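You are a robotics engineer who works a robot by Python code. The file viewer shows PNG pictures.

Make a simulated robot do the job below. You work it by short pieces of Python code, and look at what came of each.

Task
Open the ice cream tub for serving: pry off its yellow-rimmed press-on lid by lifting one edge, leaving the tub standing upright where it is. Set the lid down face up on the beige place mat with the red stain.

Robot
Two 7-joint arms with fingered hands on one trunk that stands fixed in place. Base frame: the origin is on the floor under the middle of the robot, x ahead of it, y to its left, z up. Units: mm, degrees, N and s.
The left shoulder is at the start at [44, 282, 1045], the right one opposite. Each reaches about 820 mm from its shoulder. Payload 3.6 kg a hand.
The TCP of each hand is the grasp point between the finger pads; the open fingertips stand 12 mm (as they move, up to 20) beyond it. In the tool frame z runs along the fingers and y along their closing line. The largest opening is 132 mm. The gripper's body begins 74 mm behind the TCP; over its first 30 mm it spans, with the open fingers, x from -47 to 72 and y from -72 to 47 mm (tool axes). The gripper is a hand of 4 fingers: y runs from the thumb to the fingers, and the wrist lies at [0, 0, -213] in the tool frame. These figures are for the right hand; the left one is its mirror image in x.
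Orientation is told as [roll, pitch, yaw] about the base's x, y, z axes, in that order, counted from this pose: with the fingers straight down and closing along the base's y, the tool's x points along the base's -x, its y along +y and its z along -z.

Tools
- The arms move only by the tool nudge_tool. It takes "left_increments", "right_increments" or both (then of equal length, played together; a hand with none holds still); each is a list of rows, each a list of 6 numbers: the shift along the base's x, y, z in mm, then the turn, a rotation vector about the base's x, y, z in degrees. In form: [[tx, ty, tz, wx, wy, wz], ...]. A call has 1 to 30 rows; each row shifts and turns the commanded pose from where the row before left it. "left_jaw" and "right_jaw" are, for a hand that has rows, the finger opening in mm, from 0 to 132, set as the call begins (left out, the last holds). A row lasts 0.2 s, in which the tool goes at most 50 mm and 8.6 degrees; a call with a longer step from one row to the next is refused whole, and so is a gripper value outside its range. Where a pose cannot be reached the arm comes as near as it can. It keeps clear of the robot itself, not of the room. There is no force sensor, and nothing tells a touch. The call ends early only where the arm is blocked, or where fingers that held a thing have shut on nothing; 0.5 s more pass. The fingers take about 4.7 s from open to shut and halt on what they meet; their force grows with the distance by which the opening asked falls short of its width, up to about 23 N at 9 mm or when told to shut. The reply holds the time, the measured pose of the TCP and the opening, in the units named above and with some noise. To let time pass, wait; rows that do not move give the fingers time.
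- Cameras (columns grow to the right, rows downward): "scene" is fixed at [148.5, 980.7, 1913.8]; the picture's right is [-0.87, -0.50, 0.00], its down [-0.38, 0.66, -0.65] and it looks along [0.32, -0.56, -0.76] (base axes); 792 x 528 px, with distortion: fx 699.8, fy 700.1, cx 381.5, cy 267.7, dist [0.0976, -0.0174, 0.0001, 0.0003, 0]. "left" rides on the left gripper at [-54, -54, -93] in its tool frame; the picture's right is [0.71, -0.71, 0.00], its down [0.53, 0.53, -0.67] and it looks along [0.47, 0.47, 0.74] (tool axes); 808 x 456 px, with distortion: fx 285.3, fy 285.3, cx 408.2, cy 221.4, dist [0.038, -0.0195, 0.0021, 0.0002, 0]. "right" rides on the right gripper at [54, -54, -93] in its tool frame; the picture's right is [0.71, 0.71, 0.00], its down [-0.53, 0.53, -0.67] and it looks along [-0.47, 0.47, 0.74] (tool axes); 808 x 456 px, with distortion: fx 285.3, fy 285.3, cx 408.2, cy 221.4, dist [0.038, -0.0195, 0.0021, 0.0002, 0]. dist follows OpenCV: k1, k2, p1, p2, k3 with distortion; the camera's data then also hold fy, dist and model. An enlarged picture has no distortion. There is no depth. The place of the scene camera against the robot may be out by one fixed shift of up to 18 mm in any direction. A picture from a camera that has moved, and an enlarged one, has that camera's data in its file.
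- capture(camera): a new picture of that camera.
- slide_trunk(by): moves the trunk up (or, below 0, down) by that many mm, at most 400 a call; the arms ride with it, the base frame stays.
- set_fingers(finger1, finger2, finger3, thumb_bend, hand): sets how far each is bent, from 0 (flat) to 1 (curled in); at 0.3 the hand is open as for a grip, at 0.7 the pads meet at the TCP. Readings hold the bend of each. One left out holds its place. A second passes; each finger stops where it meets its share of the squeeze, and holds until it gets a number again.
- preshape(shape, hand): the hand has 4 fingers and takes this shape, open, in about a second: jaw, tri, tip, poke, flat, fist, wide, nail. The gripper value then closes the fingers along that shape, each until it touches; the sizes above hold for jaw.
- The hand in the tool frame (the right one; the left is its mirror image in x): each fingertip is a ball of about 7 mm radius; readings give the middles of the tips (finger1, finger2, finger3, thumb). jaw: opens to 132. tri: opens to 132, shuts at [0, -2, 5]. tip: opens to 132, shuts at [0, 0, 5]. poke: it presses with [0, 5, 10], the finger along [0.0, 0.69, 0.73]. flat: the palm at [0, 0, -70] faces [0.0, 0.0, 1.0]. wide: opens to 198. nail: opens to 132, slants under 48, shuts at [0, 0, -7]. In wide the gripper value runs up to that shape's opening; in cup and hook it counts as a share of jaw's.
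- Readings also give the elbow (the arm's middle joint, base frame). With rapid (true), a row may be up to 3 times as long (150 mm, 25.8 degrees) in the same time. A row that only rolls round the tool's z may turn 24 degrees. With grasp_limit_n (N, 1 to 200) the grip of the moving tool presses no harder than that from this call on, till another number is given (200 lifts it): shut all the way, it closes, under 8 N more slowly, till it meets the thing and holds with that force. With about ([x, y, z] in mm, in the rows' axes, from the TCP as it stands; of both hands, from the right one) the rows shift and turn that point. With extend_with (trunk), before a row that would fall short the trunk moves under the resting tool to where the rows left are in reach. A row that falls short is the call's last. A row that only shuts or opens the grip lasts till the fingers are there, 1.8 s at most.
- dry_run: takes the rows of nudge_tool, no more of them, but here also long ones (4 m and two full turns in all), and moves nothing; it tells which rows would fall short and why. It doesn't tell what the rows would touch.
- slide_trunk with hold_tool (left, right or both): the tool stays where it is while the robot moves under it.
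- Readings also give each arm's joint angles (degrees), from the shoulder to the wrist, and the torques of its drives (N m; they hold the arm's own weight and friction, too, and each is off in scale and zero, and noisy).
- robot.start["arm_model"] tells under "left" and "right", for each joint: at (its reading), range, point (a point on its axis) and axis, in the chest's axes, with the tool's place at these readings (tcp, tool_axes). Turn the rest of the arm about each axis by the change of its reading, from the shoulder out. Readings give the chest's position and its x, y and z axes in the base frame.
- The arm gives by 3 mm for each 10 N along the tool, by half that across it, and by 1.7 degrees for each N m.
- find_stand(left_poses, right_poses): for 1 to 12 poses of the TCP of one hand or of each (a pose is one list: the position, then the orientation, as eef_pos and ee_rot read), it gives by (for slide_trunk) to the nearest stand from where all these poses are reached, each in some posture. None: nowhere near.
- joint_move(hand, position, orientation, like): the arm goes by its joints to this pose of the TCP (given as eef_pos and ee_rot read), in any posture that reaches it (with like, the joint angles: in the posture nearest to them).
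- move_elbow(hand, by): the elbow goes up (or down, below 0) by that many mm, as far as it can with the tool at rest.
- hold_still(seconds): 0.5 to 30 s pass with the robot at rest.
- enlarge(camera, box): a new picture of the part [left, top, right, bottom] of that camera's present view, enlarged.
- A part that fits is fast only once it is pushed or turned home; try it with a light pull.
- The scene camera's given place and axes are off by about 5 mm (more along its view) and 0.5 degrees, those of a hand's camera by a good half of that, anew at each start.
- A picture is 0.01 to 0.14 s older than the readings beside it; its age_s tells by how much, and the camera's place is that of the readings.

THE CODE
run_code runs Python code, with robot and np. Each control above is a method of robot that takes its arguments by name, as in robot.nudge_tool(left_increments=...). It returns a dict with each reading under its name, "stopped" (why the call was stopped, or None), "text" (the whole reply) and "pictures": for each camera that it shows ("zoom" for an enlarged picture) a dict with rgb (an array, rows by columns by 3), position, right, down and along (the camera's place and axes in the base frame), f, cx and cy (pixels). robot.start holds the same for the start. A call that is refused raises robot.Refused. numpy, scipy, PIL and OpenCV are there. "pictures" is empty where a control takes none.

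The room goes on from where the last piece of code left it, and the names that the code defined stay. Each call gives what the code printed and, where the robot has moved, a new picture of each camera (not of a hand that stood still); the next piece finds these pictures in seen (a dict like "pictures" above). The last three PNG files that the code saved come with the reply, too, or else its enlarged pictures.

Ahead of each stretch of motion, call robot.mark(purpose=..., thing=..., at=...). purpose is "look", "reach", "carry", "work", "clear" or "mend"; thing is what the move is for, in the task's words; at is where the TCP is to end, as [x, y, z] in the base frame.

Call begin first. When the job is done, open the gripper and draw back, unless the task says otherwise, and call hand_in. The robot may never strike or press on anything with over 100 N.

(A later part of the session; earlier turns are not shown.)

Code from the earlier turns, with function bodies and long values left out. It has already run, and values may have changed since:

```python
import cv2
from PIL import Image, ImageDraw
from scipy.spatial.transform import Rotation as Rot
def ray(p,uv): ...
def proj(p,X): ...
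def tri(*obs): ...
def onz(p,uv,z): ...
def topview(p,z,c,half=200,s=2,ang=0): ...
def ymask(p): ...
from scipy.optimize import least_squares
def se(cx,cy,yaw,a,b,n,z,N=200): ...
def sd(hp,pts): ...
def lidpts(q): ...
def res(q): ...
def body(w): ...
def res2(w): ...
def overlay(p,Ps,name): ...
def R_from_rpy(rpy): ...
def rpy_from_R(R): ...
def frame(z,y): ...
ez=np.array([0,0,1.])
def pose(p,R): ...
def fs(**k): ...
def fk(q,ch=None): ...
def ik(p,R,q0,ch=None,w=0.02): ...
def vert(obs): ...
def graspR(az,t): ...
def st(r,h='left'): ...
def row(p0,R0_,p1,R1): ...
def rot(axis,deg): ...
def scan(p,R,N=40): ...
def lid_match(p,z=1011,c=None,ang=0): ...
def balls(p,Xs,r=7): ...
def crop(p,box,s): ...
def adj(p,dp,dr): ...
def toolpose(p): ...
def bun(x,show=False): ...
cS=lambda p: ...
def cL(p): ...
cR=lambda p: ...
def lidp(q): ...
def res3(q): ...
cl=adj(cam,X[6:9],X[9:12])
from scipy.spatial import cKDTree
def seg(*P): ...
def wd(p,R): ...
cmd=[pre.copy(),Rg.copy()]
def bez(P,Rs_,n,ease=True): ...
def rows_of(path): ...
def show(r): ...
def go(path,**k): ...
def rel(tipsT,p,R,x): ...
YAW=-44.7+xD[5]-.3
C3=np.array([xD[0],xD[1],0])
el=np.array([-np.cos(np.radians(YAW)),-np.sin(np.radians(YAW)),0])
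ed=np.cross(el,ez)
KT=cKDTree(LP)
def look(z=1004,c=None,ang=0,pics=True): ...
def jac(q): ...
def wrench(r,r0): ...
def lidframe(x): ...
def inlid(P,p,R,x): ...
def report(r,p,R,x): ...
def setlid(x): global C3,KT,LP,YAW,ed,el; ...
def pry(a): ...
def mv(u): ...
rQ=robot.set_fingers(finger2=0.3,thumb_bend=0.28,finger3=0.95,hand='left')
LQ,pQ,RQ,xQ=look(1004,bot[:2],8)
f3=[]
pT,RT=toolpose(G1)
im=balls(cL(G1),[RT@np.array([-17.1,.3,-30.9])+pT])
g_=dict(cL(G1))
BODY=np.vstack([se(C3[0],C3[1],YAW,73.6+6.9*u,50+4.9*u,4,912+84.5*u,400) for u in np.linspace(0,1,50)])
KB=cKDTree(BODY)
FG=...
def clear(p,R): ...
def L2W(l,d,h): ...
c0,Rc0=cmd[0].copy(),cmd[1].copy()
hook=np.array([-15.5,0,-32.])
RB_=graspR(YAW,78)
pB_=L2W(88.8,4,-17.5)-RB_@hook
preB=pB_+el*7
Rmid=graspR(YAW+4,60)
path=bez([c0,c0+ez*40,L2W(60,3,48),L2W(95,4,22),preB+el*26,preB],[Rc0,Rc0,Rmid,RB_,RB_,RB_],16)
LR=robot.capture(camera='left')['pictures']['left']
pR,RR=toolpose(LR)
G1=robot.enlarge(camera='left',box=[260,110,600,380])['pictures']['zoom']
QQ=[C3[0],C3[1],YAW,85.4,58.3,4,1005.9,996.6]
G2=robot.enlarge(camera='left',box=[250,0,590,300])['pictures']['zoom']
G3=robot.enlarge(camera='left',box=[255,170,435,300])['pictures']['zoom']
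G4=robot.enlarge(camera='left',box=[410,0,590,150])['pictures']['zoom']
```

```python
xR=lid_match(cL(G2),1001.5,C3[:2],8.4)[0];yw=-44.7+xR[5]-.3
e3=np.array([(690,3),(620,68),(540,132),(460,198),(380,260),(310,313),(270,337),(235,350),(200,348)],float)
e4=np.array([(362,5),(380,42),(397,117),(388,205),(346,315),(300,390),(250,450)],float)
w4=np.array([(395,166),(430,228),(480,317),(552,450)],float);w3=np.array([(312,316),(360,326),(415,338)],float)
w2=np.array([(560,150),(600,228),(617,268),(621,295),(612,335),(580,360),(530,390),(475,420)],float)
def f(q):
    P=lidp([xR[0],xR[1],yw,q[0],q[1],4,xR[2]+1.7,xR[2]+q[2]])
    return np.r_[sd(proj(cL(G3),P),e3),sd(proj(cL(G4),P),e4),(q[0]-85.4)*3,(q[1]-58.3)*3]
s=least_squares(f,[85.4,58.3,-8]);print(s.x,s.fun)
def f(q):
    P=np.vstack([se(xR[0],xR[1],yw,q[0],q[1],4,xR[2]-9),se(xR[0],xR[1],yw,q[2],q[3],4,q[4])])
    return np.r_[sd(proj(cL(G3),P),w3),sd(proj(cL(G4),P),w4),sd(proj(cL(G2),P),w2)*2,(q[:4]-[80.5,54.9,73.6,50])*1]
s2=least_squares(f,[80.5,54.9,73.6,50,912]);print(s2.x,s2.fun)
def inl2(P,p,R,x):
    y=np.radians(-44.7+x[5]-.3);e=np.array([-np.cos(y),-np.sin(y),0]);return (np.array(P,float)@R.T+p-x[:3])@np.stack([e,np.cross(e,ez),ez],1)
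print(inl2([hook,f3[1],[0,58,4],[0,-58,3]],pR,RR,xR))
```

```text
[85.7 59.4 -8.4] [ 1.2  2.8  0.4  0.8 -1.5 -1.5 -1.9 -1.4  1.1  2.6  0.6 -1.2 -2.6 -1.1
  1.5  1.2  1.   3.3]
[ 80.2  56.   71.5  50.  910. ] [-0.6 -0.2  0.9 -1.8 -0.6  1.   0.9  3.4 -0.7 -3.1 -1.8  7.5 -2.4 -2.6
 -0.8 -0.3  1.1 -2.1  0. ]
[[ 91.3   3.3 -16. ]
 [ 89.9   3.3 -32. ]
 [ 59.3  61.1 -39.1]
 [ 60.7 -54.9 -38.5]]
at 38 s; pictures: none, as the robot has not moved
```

```python
tgt=cmd[0]-el*3.0-ez*.8+ed*1
robot.mark(purpose='reach',thing='ice cream tub body and the edge of its lid',at=[float(x) for x in tgt.round()])
r=go(bez([cmd[0],tgt],[cmd[1]]*2,2))
r=robot.set_fingers(finger2=0.6,thumb_bend=0.45,hand='left');show(r)
rS=robot.hold_still(seconds=1.0);show(rS)
def look2(c,ang,z=1002.5):
    L=robot.capture(camera='left')['pictures']['left'];p,R=toolpose(L)
    G=robot.enlarge(camera='left',box=[250,0,590,300])['pictures']['zoom']
    try:x=lid_match(cL(G),z,c,ang)
    except Exception as e:x=(np.zeros(6),0,0)
    print('tcp',p,'defl',p-cmd[0],Rot.from_matrix(R@cmd[1].T).as_rotvec(degrees=True)@np.stack([el,ed,ez],1),'lid',x)
    robot.enlarge(camera='scene',box=[180,300,380,480]);robot.enlarge(camera='right',box=[435,300,515,380])
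    return L,p,R,x[0]
def rep2(r,p,R,x):
    t=np.array(r['left_fingertips']);o,B=lidframe(x+[0,0,0,.3,-.4,0])
    print('far,thumb,hook',inl2([t[1]+[0,1.5,-4.5],t[3]+[0,-1.5,-4.5],t[2]+[1.2,0,-.8]],p,R,x).round(1).tolist(),'near-up',round(-np.degrees(B[2,1]),1),'left-up',round(np.degrees(B[2,0]),1))
LS,pS,RS,xS=look2(xR[:2],8.4);rep2(rS,pS,RS,xS)
```

```text
{'stopped': None, 'time_s': 39.0, 'left_eef_pos': [557.3, 614.2, 963.6], 'left_ee_rot': [-0.7, -77.6, -35.9], 'left_width': 91.0, 'left_shape': 'fingers', 'left_bend': [0.3, 0.3, 0.95, 0.32], 'left_fingertips': [[-72.7, 0.0, 4.4], [-0.5, 73.4, 4.9], [-17.2, 0.2, -31.1], [0.5, -77.6, 3.0]], 'left_joint angles': [30.8, 70.6, 4.9, 48.3, -49.6, 72.0, -164.3], 'left_joint torques': [9.46, 13.08, 3.94, 2.47, 0.62, -0.21, -0.03], 'left_elbow': [162.3, 565.0, 974.5], 'chest position': [17.6, -0.2, 1043.8]}
cmd [557.9 614.  964.1] [  0.  -78.  -36.6]
{'stopped': None, 'time_s': 40.3, 'left_eef_pos': [557.4, 614.1, 963.4], 'left_ee_rot': [-0.5, -77.6, -36.0], 'left_width': 74.0, 'left_shape': 'fingers', 'left_bend': [0.3, 0.42, 0.94, 0.45], 'left_fingertips': [[-72.7, 0.0, 4.4], [-0.3, 50.8, 11.6], [-16.2, -0.2, -29.4], [-0.5, -50.9, 4.2]], 'left_joint angles': [30.6, 70.6, 5.0, 48.5, -49.6, 71.7, -164.3], 'left_joint torques': [8.45, 13.81, 4.34, 2.54, 0.69, -0.31, 0.03], 'left_elbow': [158.8, 563.7, 973.9], 'chest position': [17.5, -0.3, 1043.8]}
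{'stopped': None, 'time_s': 41.3, 'left_eef_pos': [556.9, 612.2, 965.0], 'left_ee_rot': [-0.6, -77.6, -36.3], 'left_width': 70.0, 'left_shape': 'fingers', 'left_bend': [0.3, 0.39, 0.95, 0.46], 'left_fingertips': [[-72.7, 0.0, 4.4], [0.1, 57.9, 8.7], [-17.2, 0.2, -30.7], [0.3, -43.6, 4.0]], 'left_joint angles': [31.0, 70.5, 4.8, 48.0, -49.6, 72.3, -164.5], 'left_joint torques': [9.33, 13.97, 4.53, 2.0, 0.67, -0.8, 0.06], 'left_elbow': [163.6, 566.1, 972.6], 'chest position': [17.6, -0.3, 1043.8]}
tcp [556.8 611.5 963. ] defl [-1.  -2.5 -1. ] [ 0.1  0.4 -0.4] lid (array([ 608.4,  578.5, 1001.7,    0. ,   -0.2,    6.5]), np.int64(86), np.float64(0.3235472612717165))
far,thumb,hook [[58.4, 53.2, -39.7], [60.2, -51.4, -38.7], [88.2, -6.8, -16.3]] near-up -0.0 left-up -0.1
at 41 s; pictures: scene, left, 271_zoom.png, 272_zoom.png, 273_zoom.png
```

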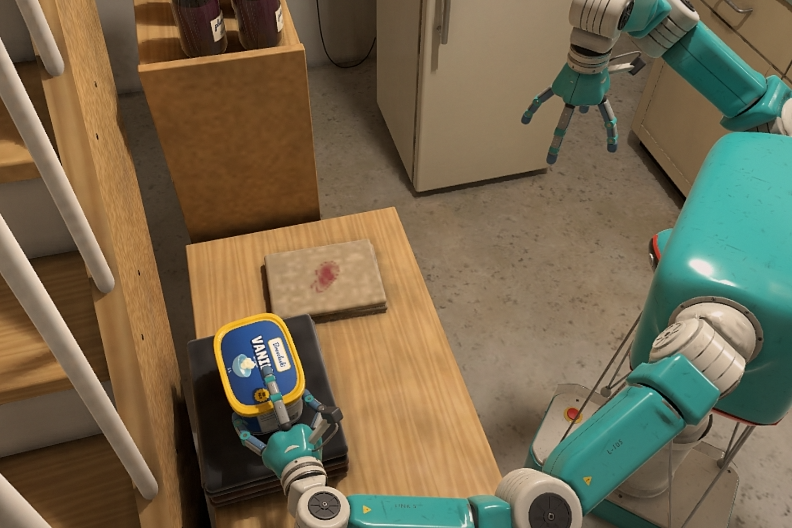

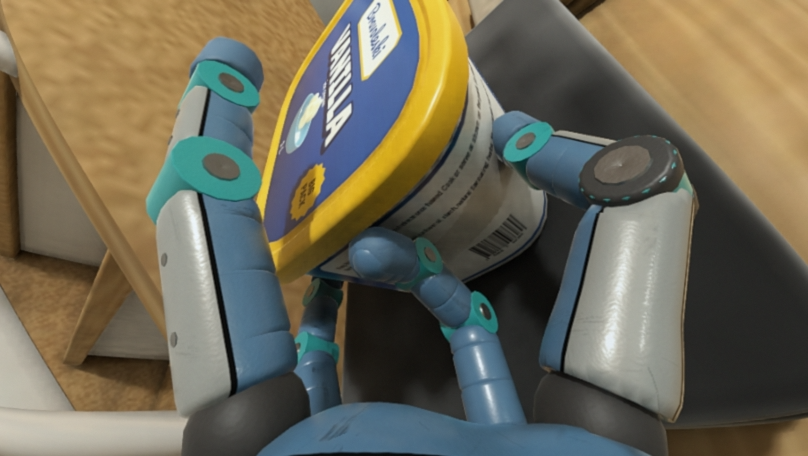

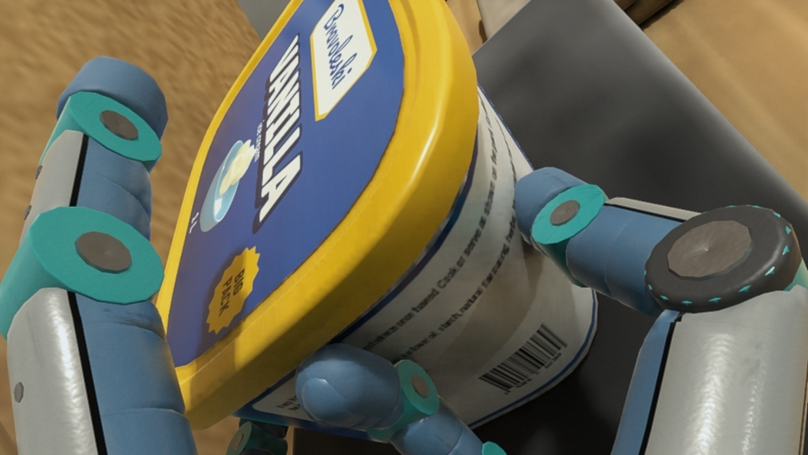

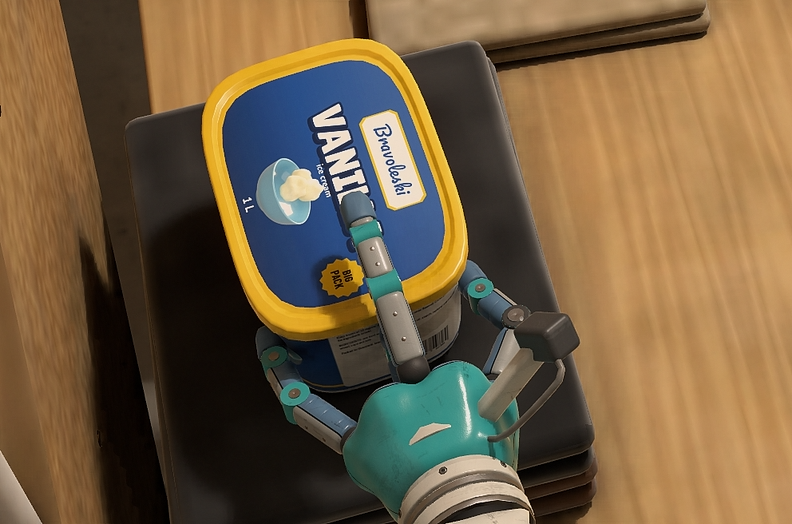

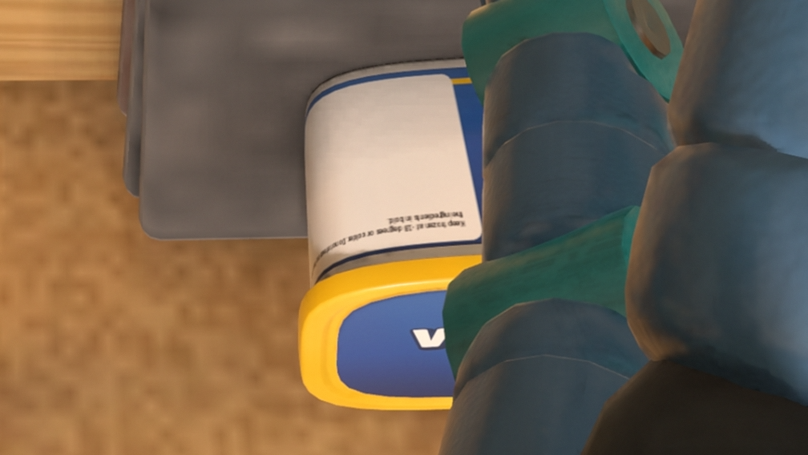

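```python
c0,Rc0=cmd[0].copy(),cmd[1].copy();hinge=c0+Rc0[:,2]*5;axp=Rc0[:,1].copy()
def pitch(a):
    M=rot(axp,a);return hinge+M@(c0-hinge)-ez*min(a,10)*.1,M@Rc0
print(pitch(10)[1]@hook+pitch(10)[0]-(Rc0@hook+c0))
path=[pitch(a) for a in(.7,2,3.5,5,6.5,8,9.3,10)]
robot.mark(purpose='work',thing='yellow-rimmed lid: pry it off by lifting one edge',at=[float(x) for x in path[-1][0].round()])
rT=go(path)
LT,pT,RT,xT=look2(xS[:2],6.5,1004);rep2(rT,pT,RT,xT)
```

```text
[ 3.6 -2.7  4.4]
{'stopped': None, 'time_s': 43.0, 'left_eef_pos': [558.5, 615.2, 963.6], 'left_ee_rot': [0.5, -68.1, -37.1], 'left_width': 75.4, 'left_shape': 'fingers', 'left_bend': [0.3, 0.44, 0.95, 0.44], 'left_fingertips': [[-72.7, 0.0, 4.4], [-0.2, 47.6, 9.8], [-17.2, 0.2, -30.7], [0.4, -53.9, 4.7]], 'left_joint angles': [34.8, 74.5, -1.5, 48.6, -55.0, 73.5, -159.4], 'left_joint torques': [9.61, 13.66, 4.38, 2.13, 0.66, -0.5, 0.16], 'left_elbow': [165.2, 569.4, 1000.5], 'chest position': [17.6, -0.3, 1043.8]}
cmd [558.1 613.9 963.9] [  0.  -68.  -36.6]
tcp [558.5 612.7 963.4] defl [ 0.5 -1.1 -0.6] [-0.2 -0.  -0.1] lid (array([ 608.8,  572.5, 1004.6,    1.9,    0.1,   11.3]), np.int64(78), np.float64(0.37538367241540216))
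far,thumb,hook [[56.6, 54.3, -42.9], [66.9, -49.8, -41.9], [87.3, 6.8, -14.6]] near-up -1.4 left-up 1.4
at 43 s; pictures: scene, left, 277_zoom.png, 278_zoom.png, 279_zoom.png
```

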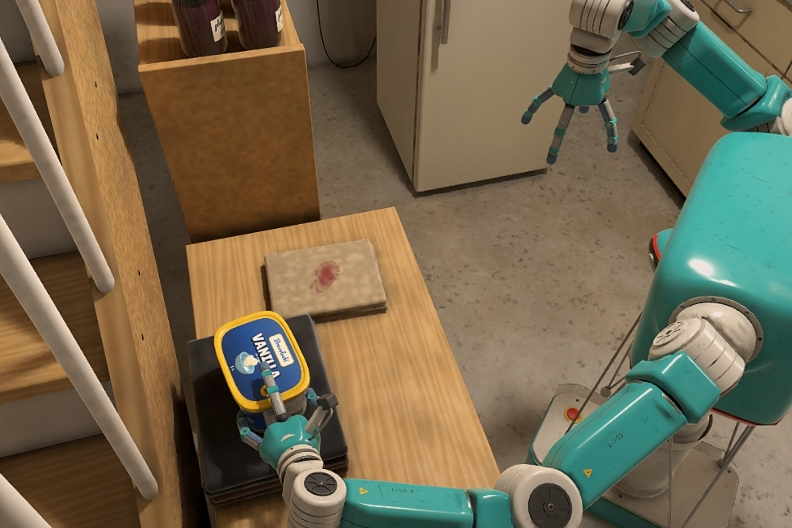

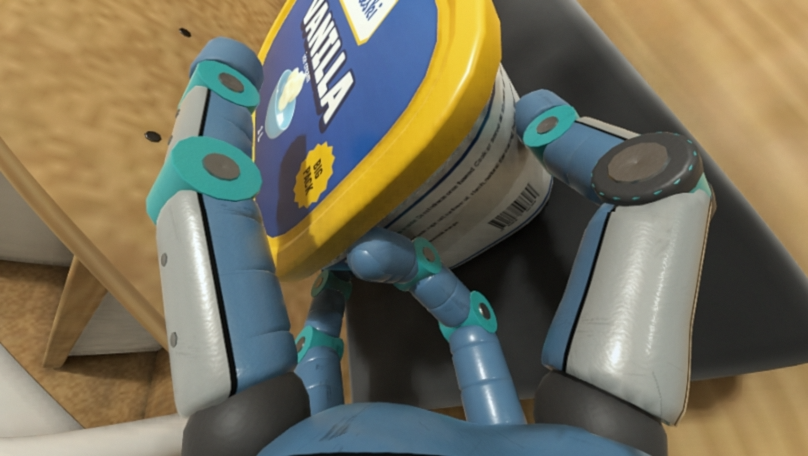

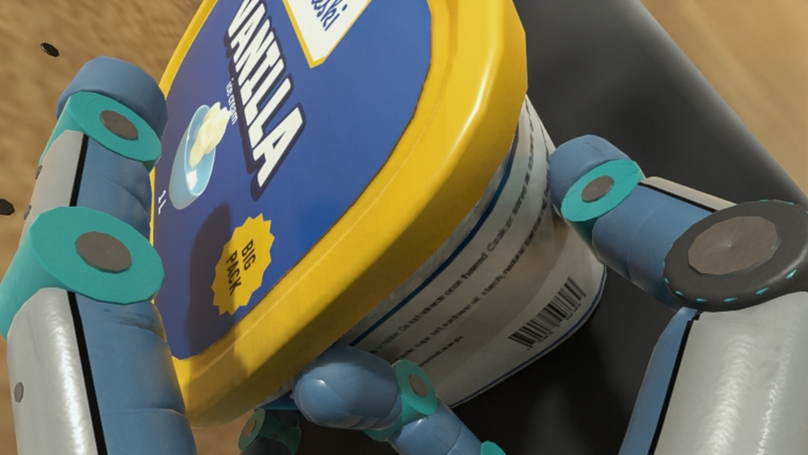

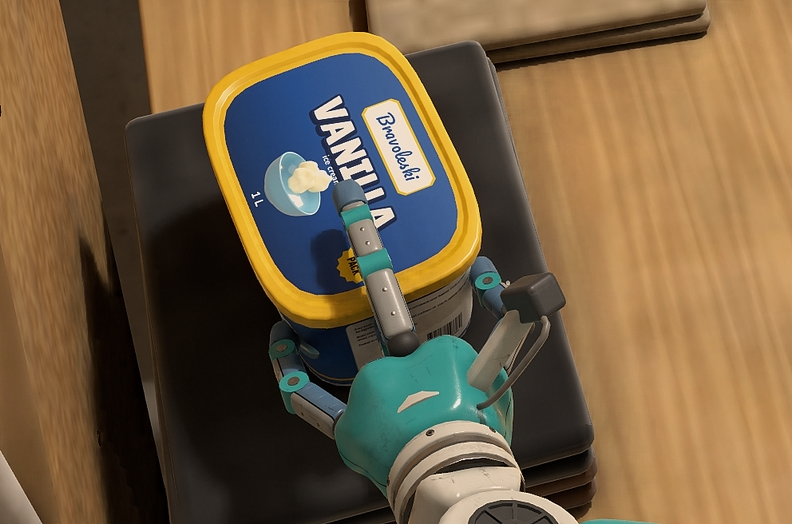

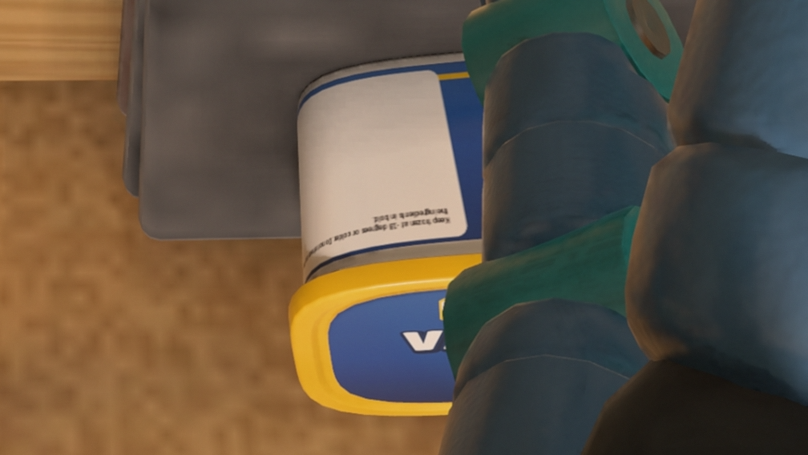

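```python
from scipy.optimize import brentq
def wallpt(th,h):
    u=(-9-h)/(92.6-9);a=80.2+(71.5-80.2)*u;b=56+(50-56)*u
    r=(np.abs(np.cos(th)/a)**4+np.abs(np.sin(th)/b)**4)**-.25
    return np.stack([r*np.cos(th),r*np.sin(th),h+0*th],-1)
def tubW(P,x):
    y=np.radians(-45.0);e=np.array([-np.cos(y),-np.sin(y),0]);B=np.stack([e,np.cross(e,ez),ez],1)
    return Rot.from_rotvec(x[3:],degrees=True).apply(P@B.T)+x[:3]
TH,HH=np.meshgrid(np.radians(np.linspace(20,-42,420)),np.linspace(0,-95,380))
WP=wallpt(TH,HH)
def unwrap(p,x):
    uv=proj(p,tubW(WP.reshape(-1,3),x)).astype(np.float32).reshape(*TH.shape,2);return cv2.remap(p['rgb'],uv[...,0],uv[...,1],cv2.INTER_CUBIC)
GT=robot.enlarge(camera='left',box=[250,0,590,300])['pictures']['zoom']
x0_=xR.copy();x0_[3:5]=0
xflat=np.array([xT[0],xT[1],1002.2,0,0,xT[5]])
U0=unwrap(cL(G2),x0_);U1=unwrap(cL(GT),xflat);U2=unwrap(cL(GT),xT)
im=np.hstack([U0,U1,U2]);im=np.clip(im*1.5,0,255).astype(np.uint8)
Image.fromarray(im).save('a.png')
Image.fromarray(robot.enlarge(camera='left',box=[255,170,435,300])['pictures']['zoom']['rgb']).save('b.png')
Image.fromarray(robot.enlarge(camera='scene',box=[220,375,320,445])['pictures']['zoom']['rgb']).save('c.png')
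```

```text
at 43 s; pictures: a.png, b.png, c.png
```

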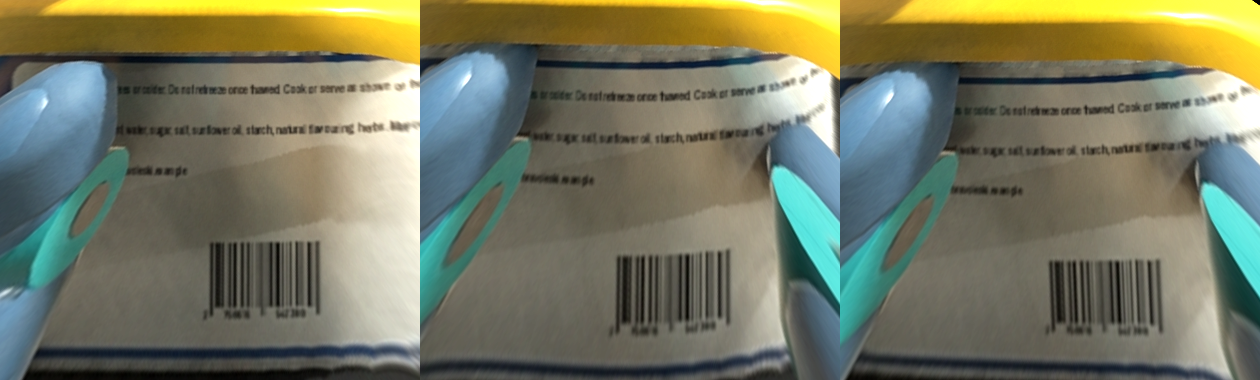

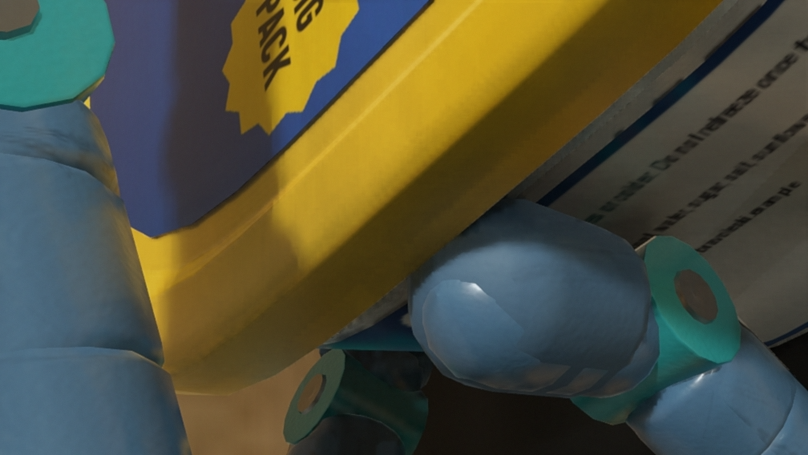

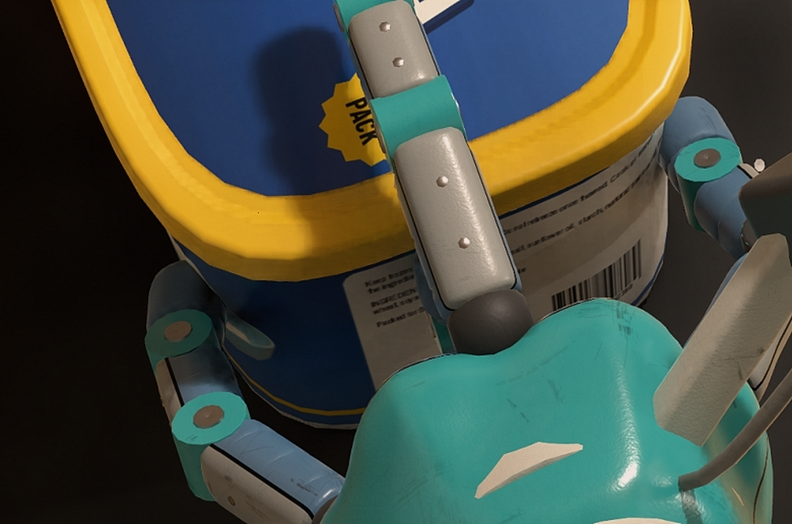

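```python
tgt=cmd[0]+ez*7-el*.8
robot.mark(purpose='work',thing='yellow-rimmed lid: pry it off by lifting one edge',at=[float(x) for x in tgt.round()])
r=robot.set_fingers(finger2=0.28,thumb_bend=0.28,hand='left');show(r)
L_=robot.capture(camera='left')['pictures']['left'];p_,R_=toolpose(L_);x_=lid_match(cL(L_),1004,xT[:2],11)[0];print(x_);rep2(r,p_,R_,x_)
hk=inl2([np.array(r['left_fingertips'][2])+[1.2,0,-.8]],p_,R_,x_)[0]
if hk[0]<90:
    rU=go(bez([cmd[0],tgt],[cmd[1]]*2,4))
else:rU=r
LU,pU,RU,xU=look2(xT[:2],11,1007);rep2(rU,pU,RU,xU)
```

```text
{'stopped': None, 'time_s': 44.3, 'left_eef_pos': [558.8, 615.3, 963.8], 'left_ee_rot': [0.1, -67.9, -36.7], 'left_width': 88.0, 'left_shape': 'fingers', 'left_bend': [0.3, 0.34, 0.95, 0.33], 'left_fingertips': [[-72.7, 0.0, 4.4], [-0.4, 66.4, 9.2], [-17.2, 0.2, -30.7], [0.0, -73.3, 6.0]], 'left_joint angles': [34.9, 74.5, -1.6, 48.5, -55.1, 73.5, -159.2], 'left_joint torques': [8.58, 12.95, 4.19, 2.28, 0.59, -0.22, 0.0], 'left_elbow': [165.3, 568.1, 995.4], 'chest position': [17.7, -0.2, 1043.8]}
[ 608.2  573.6 1006.3    1.5   -0.1   10.9]
far,thumb,hook [[56.2, 72.9, -43.0], [65.7, -69.5, -42.2], [86.9, 6.5, -15.0]] near-up -1.2 left-up 1.0
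{'stopped': None, 'time_s': 45.6, 'left_eef_pos': [557.8, 612.7, 970.6], 'left_ee_rot': [0.1, -67.9, -36.7], 'left_width': 92.0, 'left_shape': 'fingers', 'left_bend': [0.3, 0.29, 0.95, 0.31], 'left_fingertips': [[-72.7, 0.0, 4.4], [1.1, 72.5, 5.4], [-17.2, 0.2, -30.7], [0.4, -79.8, 3.4]], 'left_joint angles': [35.1, 75.1, -1.6, 49.2, -55.0, 73.5, -158.2], 'left_joint torques': [8.7, 13.24, 4.32, 2.17, 0.63, -0.23, -0.04], 'left_elbow': [164.6, 568.2, 1001.4], 'chest position': [17.7, -0.2, 1043.8]}
cmd [558.7 613.4 970.9] [  0.  -68.  -36.6]
tcp [558.5 612.4 971.2] defl [-0.2 -1.   0.3] [-0.   0.1 -0. ] lid (array([ 608.8,  573. , 1008.2,    2.9,    2.9,   11.5]), np.int64(75), np.float64(0.5340814167066592))
far,thumb,hook [[59.2, 78.9, -38.3], [69.2, -76.1, -37.0], [86.8, 6.5, -10.3]] near-up -0.3 left-up 4.1
at 46 s; pictures: scene, left, 288_zoom.png, 289_zoom.png, 290_zoom.png
```

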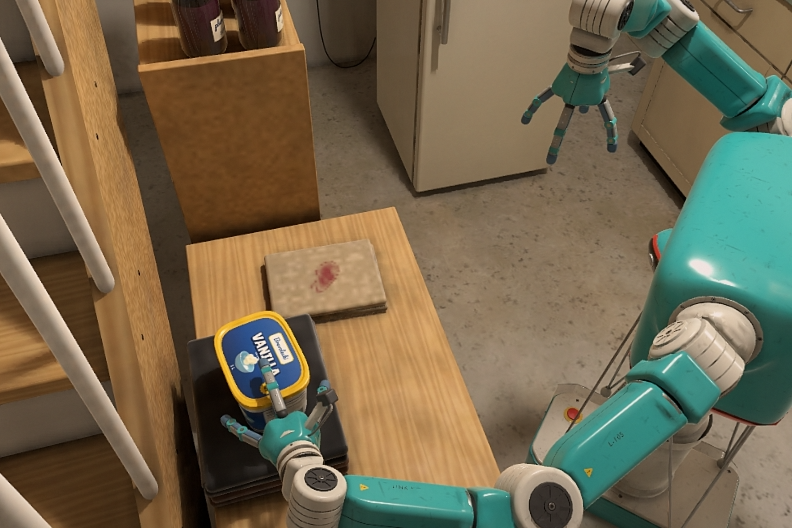

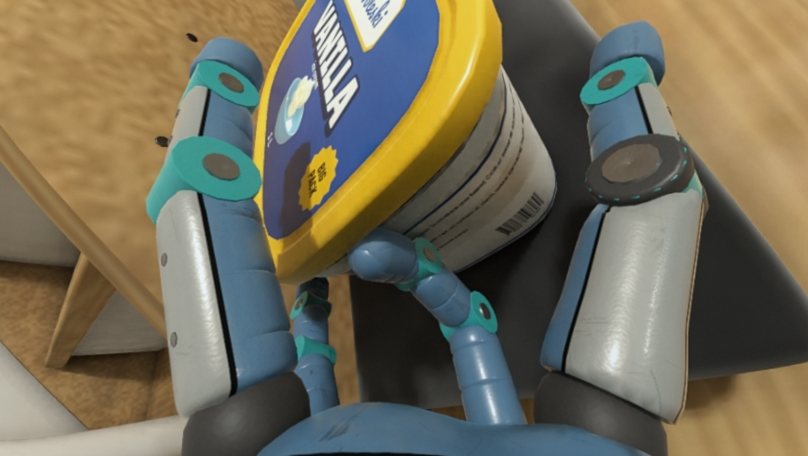

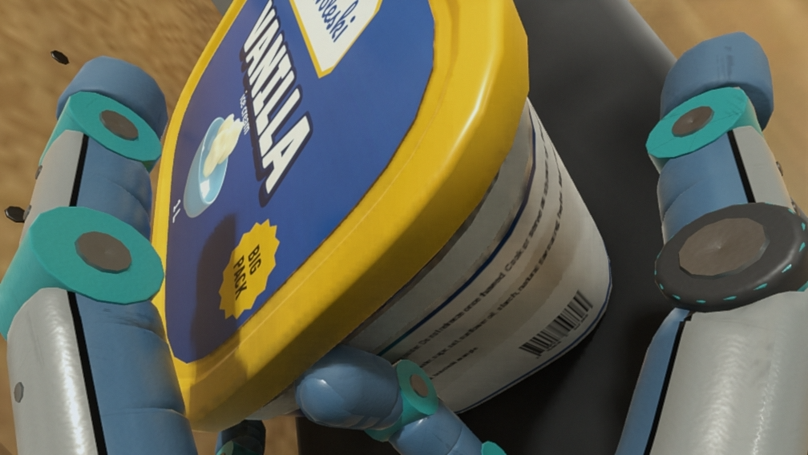

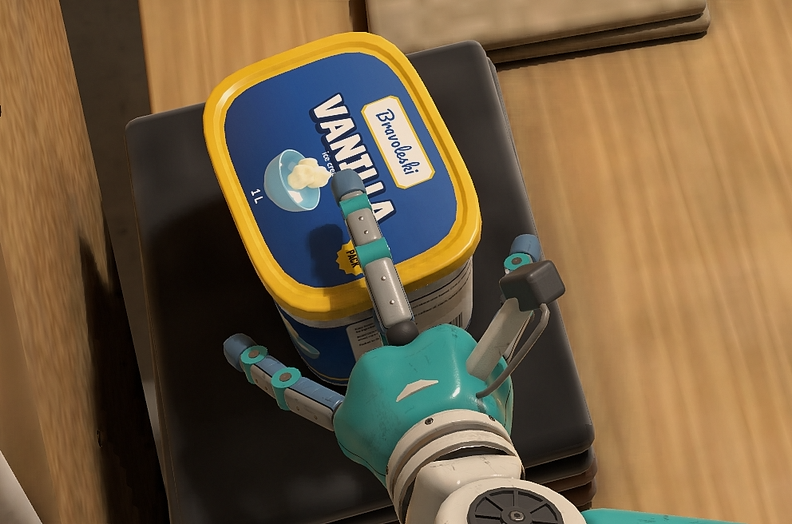

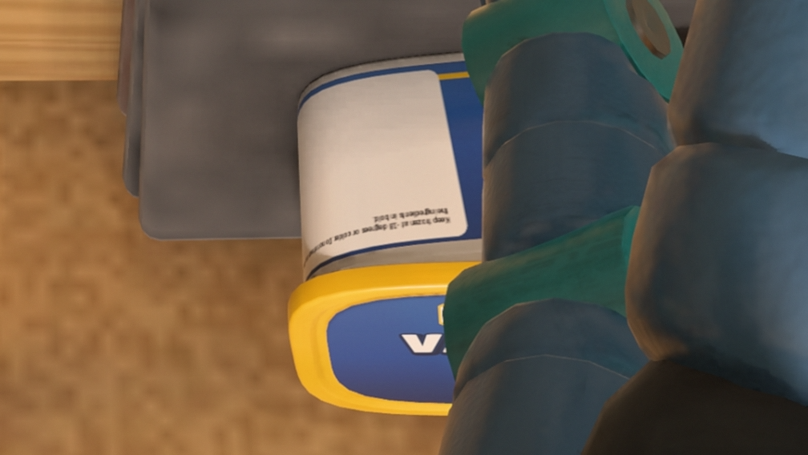

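```python
xV0=np.array([610.6,570.8,1004.2,.3,-.5,11.2]);setlid(xV0)
BODY=np.vstack([se(C3[0],C3[1],YAW,71.5+8.7*u,50+6*u,4,912+84.5*u,400) for u in np.linspace(0,1,50)]);KB=cKDTree(BODY)
Rg5=rot(el,-.7)@graspR(YAW+10,34);pg5=L2W(3,1,-3.3)-Rg5[:,2]*1.5
c0,Rc0=cmd[0].copy(),cmd[1].copy()
low=c0-ez*9.5+el*3
top=pg5+ez*16
Rmid=graspR(YAW+3,56)
path=[(c0-ez*2+el*.3,Rc0),(c0-ez*5.5+el*.8,Rc0),(c0-ez*8.3+el*1.5,Rc0),(low,Rc0)]
P=[low,low+el*38-ez*3,L2W(88,4,22),L2W(50,3,48),top+ez*22,top];RR_=[Rc0,Rc0,Rc0,Rmid,Rg5,Rg5]
full=bez(P,RR_,200,ease=False)
path+=[full[int(round(199*u))] for u in np.sin(np.linspace(0,1,15)[1:]*np.pi/2)**1.35]
for p,R in path:print(p,min(min(v) for v in clear(p,R).values()),wd(p,R))
print(np.abs(np.array(rows_of(path))).max(0),clear(pg5,Rg5))
d=robot.dry_run(left_increments=rows_of(path))['text'];print(d)
if d.startswith('every') and min(min(min(v) for v in clear(p,R).values()) for p,R in path[5:])>4:
    robot.mark(purpose='reach',thing='yellow-rimmed lid',at=[float(x) for x in pg5.round()])
    rV=go(path)
    LV,pV,RV,xV=look(1005,C3[:2],11);report(rV,pV,RV,xV)
```

```text
[558.5 613.5 968.9] -2.5 573
[558.  613.8 965.4] -0.5 573
[557.5 614.2 962.6] 1.9 573
[556.2 615.  961.4] 3.8 573
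[548.9 619.9 962.6] 10.4 572
[542.7 623.7 969.7] 16.0 571
[541.1 624.1 983.3] 17.5 570
[544.6 620.9 998.8] 14.4 568
[ 552.9  614.3 1014.9] 15.6 566
[ 563.8  606.1 1026.7] 18.0 567
[ 576.2  597.  1033.9] 21.5 570
[ 587.3  588.8 1035.9] 26.2 574
[ 596.2  582.2 1034.1] 24.5 579
[ 602.5  577.6 1030.2] 21.0 583
[ 606.   575.  1025.7] 17.4 585
[ 607.5  573.9 1021.9] 14.5 586
[ 607.9  573.7 1019.2] 12.6 585
[ 607.9  573.6 1018.1] 11.8 585
[12.4  9.2 16.1  3.   4.9  2.1] {'far': (4.4, 9.7), 'thumb': (6.1, 11.2), 'f3': (3.3, 29.6), 'f1': (30.0, 44.0)}
every row is in reach
left fingertips at the last pose, as now bent (base frame): [[666.0, 548.0, 1056.0], [641.0, 639.0, 1015.0], [605.0, 574.0, 1054.0], [578.0, 500.0, 1015.0]]
{'stopped': None, 'time_s': 49.4, 'left_eef_pos': [608.2, 572.6, 1017.2], 'left_ee_rot': [0.6, -34.4, -24.1], 'left_width': 91.4, 'left_shape': 'fingers', 'left_bend': [0.3, 0.28, 0.95, 0.32], 'left_fingertips': [[-72.7, 0.0, 4.4], [0.7, 75.1, 4.2], [-17.2, 0.2, -30.7], [-0.5, -76.7, 3.3]], 'left_joint angles': [73.5, 74.0, -33.4, 47.1, -89.0, 85.2, -124.3], 'left_joint torques': [12.23, 7.66, 4.09, 1.65, 0.3, -0.38, -0.05], 'left_elbow': [242.9, 527.5, 1092.1], 'chest position': [17.9, -0.2, 1043.8]}
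cmd [ 607.9  573.6 1018.1] [  0.8 -34.1 -24.3]
tcp [ 607.5  572.4 1017.8] [  0.6 -34.3 -24. ] lid (array([ 607.9,  573.2, 1005.5,    0.2,   -0.6,   11.1]), np.int64(106), np.float64(0.17665445957589787))
far,thumb,knuckle (l,d,h) [[14.3, 74.9, 12.9], [-13.9, -78.4, 12.8], [42.6, -8.7, 26.6]] near-up deg 0.0 left-up deg -0.1 defl [-0.4 -1.2 -0.3] [ 0.1 -0.2  0.2]
at 49 s; pictures: scene, left, 295_zoom.png, 296_zoom.png
```

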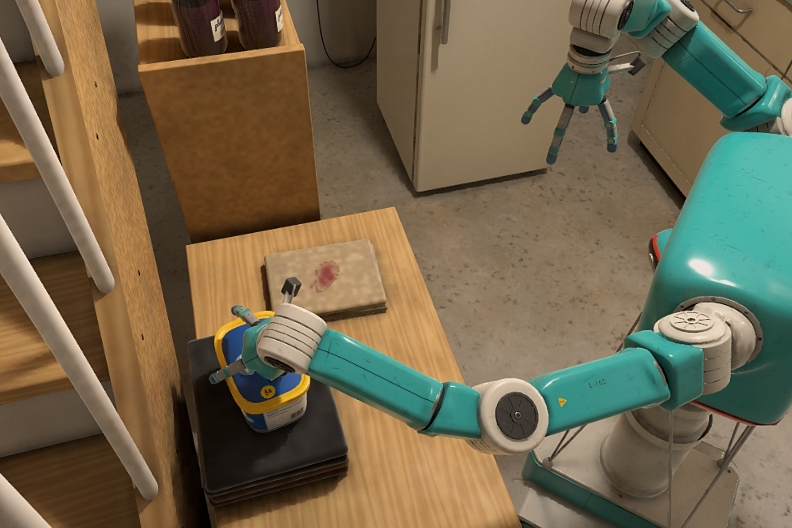

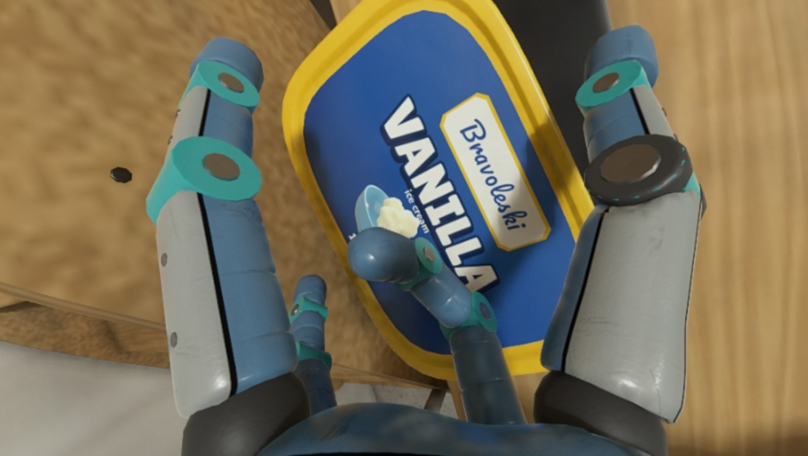

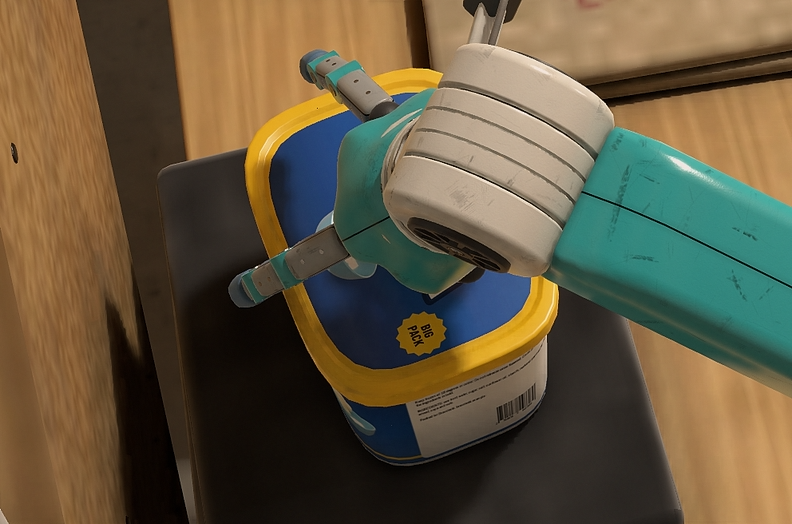

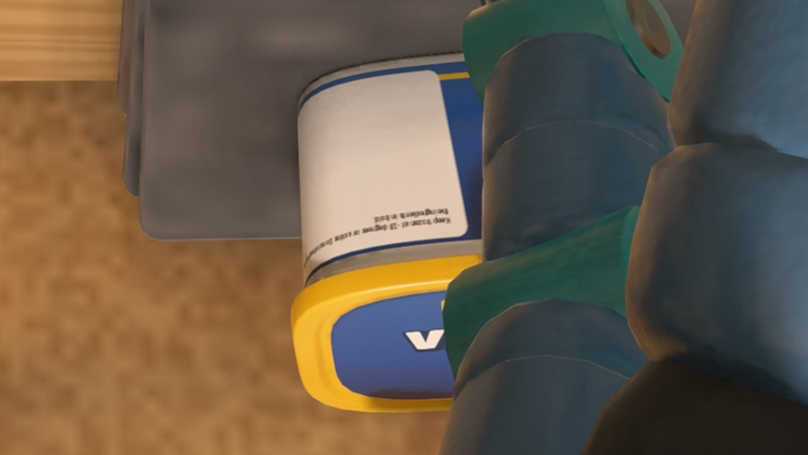

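```python
setlid(xV)
Rg6=rot(el,-1.0)@graspR(YAW+10,35.5);pG=cmd[0]-ez*14.4+el*3+ed*.7
robot.mark(purpose='reach',thing='yellow-rimmed lid',at=[float(x) for x in pG.round()])
r=go(bez([cmd[0],pG],[cmd[1],Rg6],3))
r=robot.set_fingers(finger2=0.46,thumb_bend=0.385,hand='left');show(r)
rW=robot.hold_still(seconds=1.0);show(rW)
LW,pW,RW,xW=look(1005,C3[:2],11);report(rW,pW,RW,xW)
```

```text
{'stopped': None, 'time_s': 50.3, 'left_eef_pos': [605.8, 574.6, 1003.7], 'left_ee_rot': [1.3, -35.3, -24.3], 'left_width': 91.4, 'left_shape': 'fingers', 'left_bend': [0.3, 0.28, 0.95, 0.32], 'left_fingertips': [[-72.7, 0.0, 4.4], [0.7, 75.1, 4.2], [-17.2, 0.2, -30.7], [-0.5, -76.7, 3.3]], 'left_joint angles': [69.4, 75.4, -32.2, 50.4, -87.4, 82.3, -124.0], 'left_joint torques': [12.16, 8.35, 4.26, 1.56, 0.3, -0.39, -0.05], 'left_elbow': [231.5, 535.0, 1079.1], 'chest position': [17.9, -0.3, 1043.7]}
cmd [ 605.8  575.9 1003.7] [  1.2 -35.7 -24.6]
{'stopped': None, 'time_s': 51.6, 'left_eef_pos': [606.0, 574.4, 1006.0], 'left_ee_rot': [1.3, -35.4, -24.5], 'left_width': 81.3, 'left_shape': 'fingers', 'left_bend': [0.3, 0.33, 0.95, 0.43], 'left_fingertips': [[-72.7, 0.0, 4.4], [0.3, 67.7, 5.1], [-17.2, 0.2, -30.7], [-0.1, -63.5, 5.9]], 'left_joint angles': [69.4, 75.3, -32.2, 50.4, -87.4, 82.4, -124.1], 'left_joint torques': [11.89, 8.72, 3.98, 0.69, -0.09, -0.43, 0.02], 'left_elbow': [231.5, 535.0, 1079.1], 'chest position': [17.6, -0.4, 1043.8]}
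{'stopped': None, 'time_s': 52.6, 'left_eef_pos': [605.8, 574.5, 1006.3], 'left_ee_rot': [1.0, -35.4, -24.5], 'left_width': 81.4, 'left_shape': 'fingers', 'left_bend': [0.3, 0.33, 0.95, 0.47], 'left_fingertips': [[-72.7, 0.0, 4.4], [0.3, 67.7, 5.1], [-17.2, 0.2, -30.7], [-0.7, -63.0, 6.1]], 'left_joint angles': [69.5, 75.3, -32.2, 50.1, -87.3, 82.6, -124.3], 'left_joint torques': [11.1, 7.73, 3.56, 1.0, -0.21, -0.46, 0.05], 'left_elbow': [231.5, 535.0, 1079.1], 'chest position': [17.6, -0.5, 1043.8]}
tcp [ 606.5  574.1 1005.6] [  1.2 -35.4 -24.5] lid (array([ 611.1,  575.3, 1006.2,    0.5,   -1. ,   11.8]), np.int64(106), np.float64(0.18596993870281964))
far,thumb,knuckle (l,d,h) [[14.4, 65.3, -0.6], [-8.8, -67.4, -2.2], [46.3, -10.8, 13.1]] near-up deg -0.5 left-up deg -0.3 defl [ 0.7 -1.8  1.8] [0.  0.2 0. ]
at 53 s; pictures: scene, left, 302_zoom.png, 303_zoom.png
```

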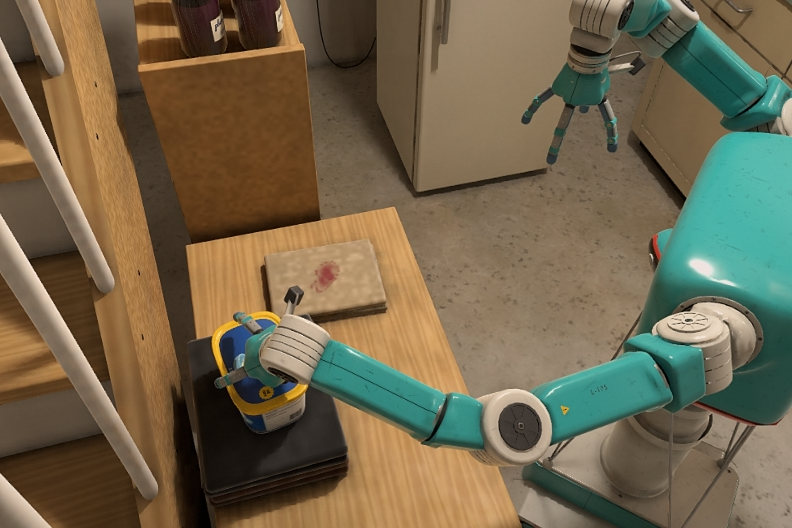

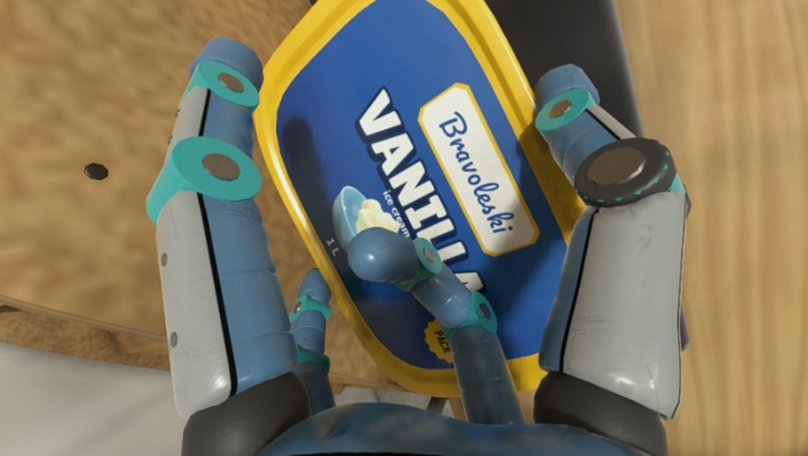

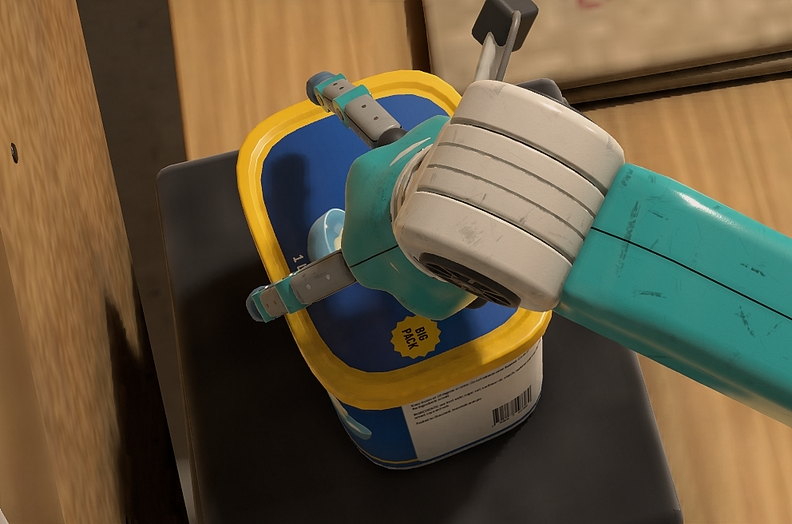

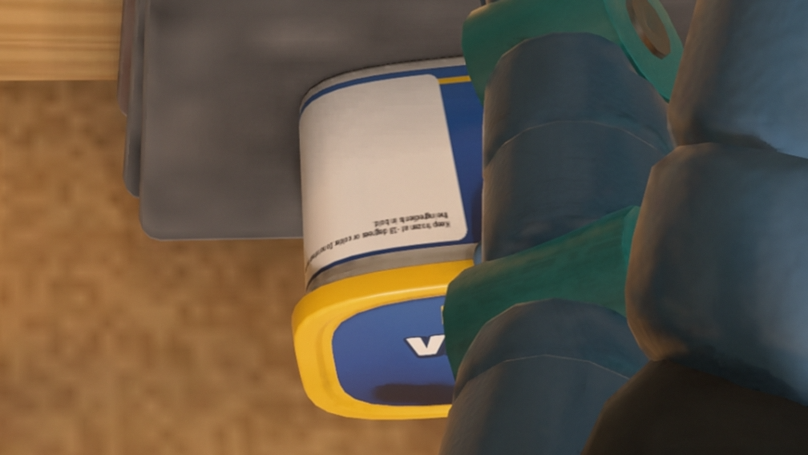

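```python
robot.mark(purpose='carry',thing='yellow-rimmed lid to the beige place mat with the red stain',at=[683,290,872])
rX=go(bez([cmd[0],cmd[0]+ez*26],[cmd[1]]*2,6))
LX,pX,RX,xX=look(1030,xW[:2],11);report(rX,pX,RX,xX)
```

```text
{'stopped': None, 'time_s': 54.2, 'left_eef_pos': [605.1, 575.7, 1028.9], 'left_ee_rot': [1.2, -35.3, -24.3], 'left_width': 80.5, 'left_shape': 'fingers', 'left_bend': [0.3, 0.32, 0.95, 0.48], 'left_fingertips': [[-72.7, 0.0, 4.4], [-0.2, 68.5, 5.2], [-17.2, 0.2, -30.7], [0.1, -61.3, 8.7]], 'left_joint angles': [74.0, 75.1, -33.1, 47.5, -88.6, 85.4, -124.5], 'left_joint torques': [12.61, 7.0, 3.94, 1.86, 0.22, -0.34, 0.03], 'left_elbow': [241.7, 533.2, 1089.4], 'chest position': [17.8, -0.2, 1043.8]}
cmd [ 605.8  575.9 1029.7] [  1.2 -35.7 -24.6]
tcp [ 605.8  575.1 1029.5] [  1.3 -35.3 -24.3] lid (array([ 610.8,  577.3, 1029.5,    1.9,    0.5,   12.7]), np.int64(100), np.float64(0.16713194963774114))
far,thumb,knuckle (l,d,h) [[13.1, 65.2, -0.3], [-9.0, -66.7, -3.7], [46.7, -11.3, 12.2]] near-up deg -0.6 left-up deg 1.7 defl [ 0.  -0.8 -0.2] [0.  0.3 0.3]
at 54 s; pictures: scene, left, 307_zoom.png, 308_zoom.png
```

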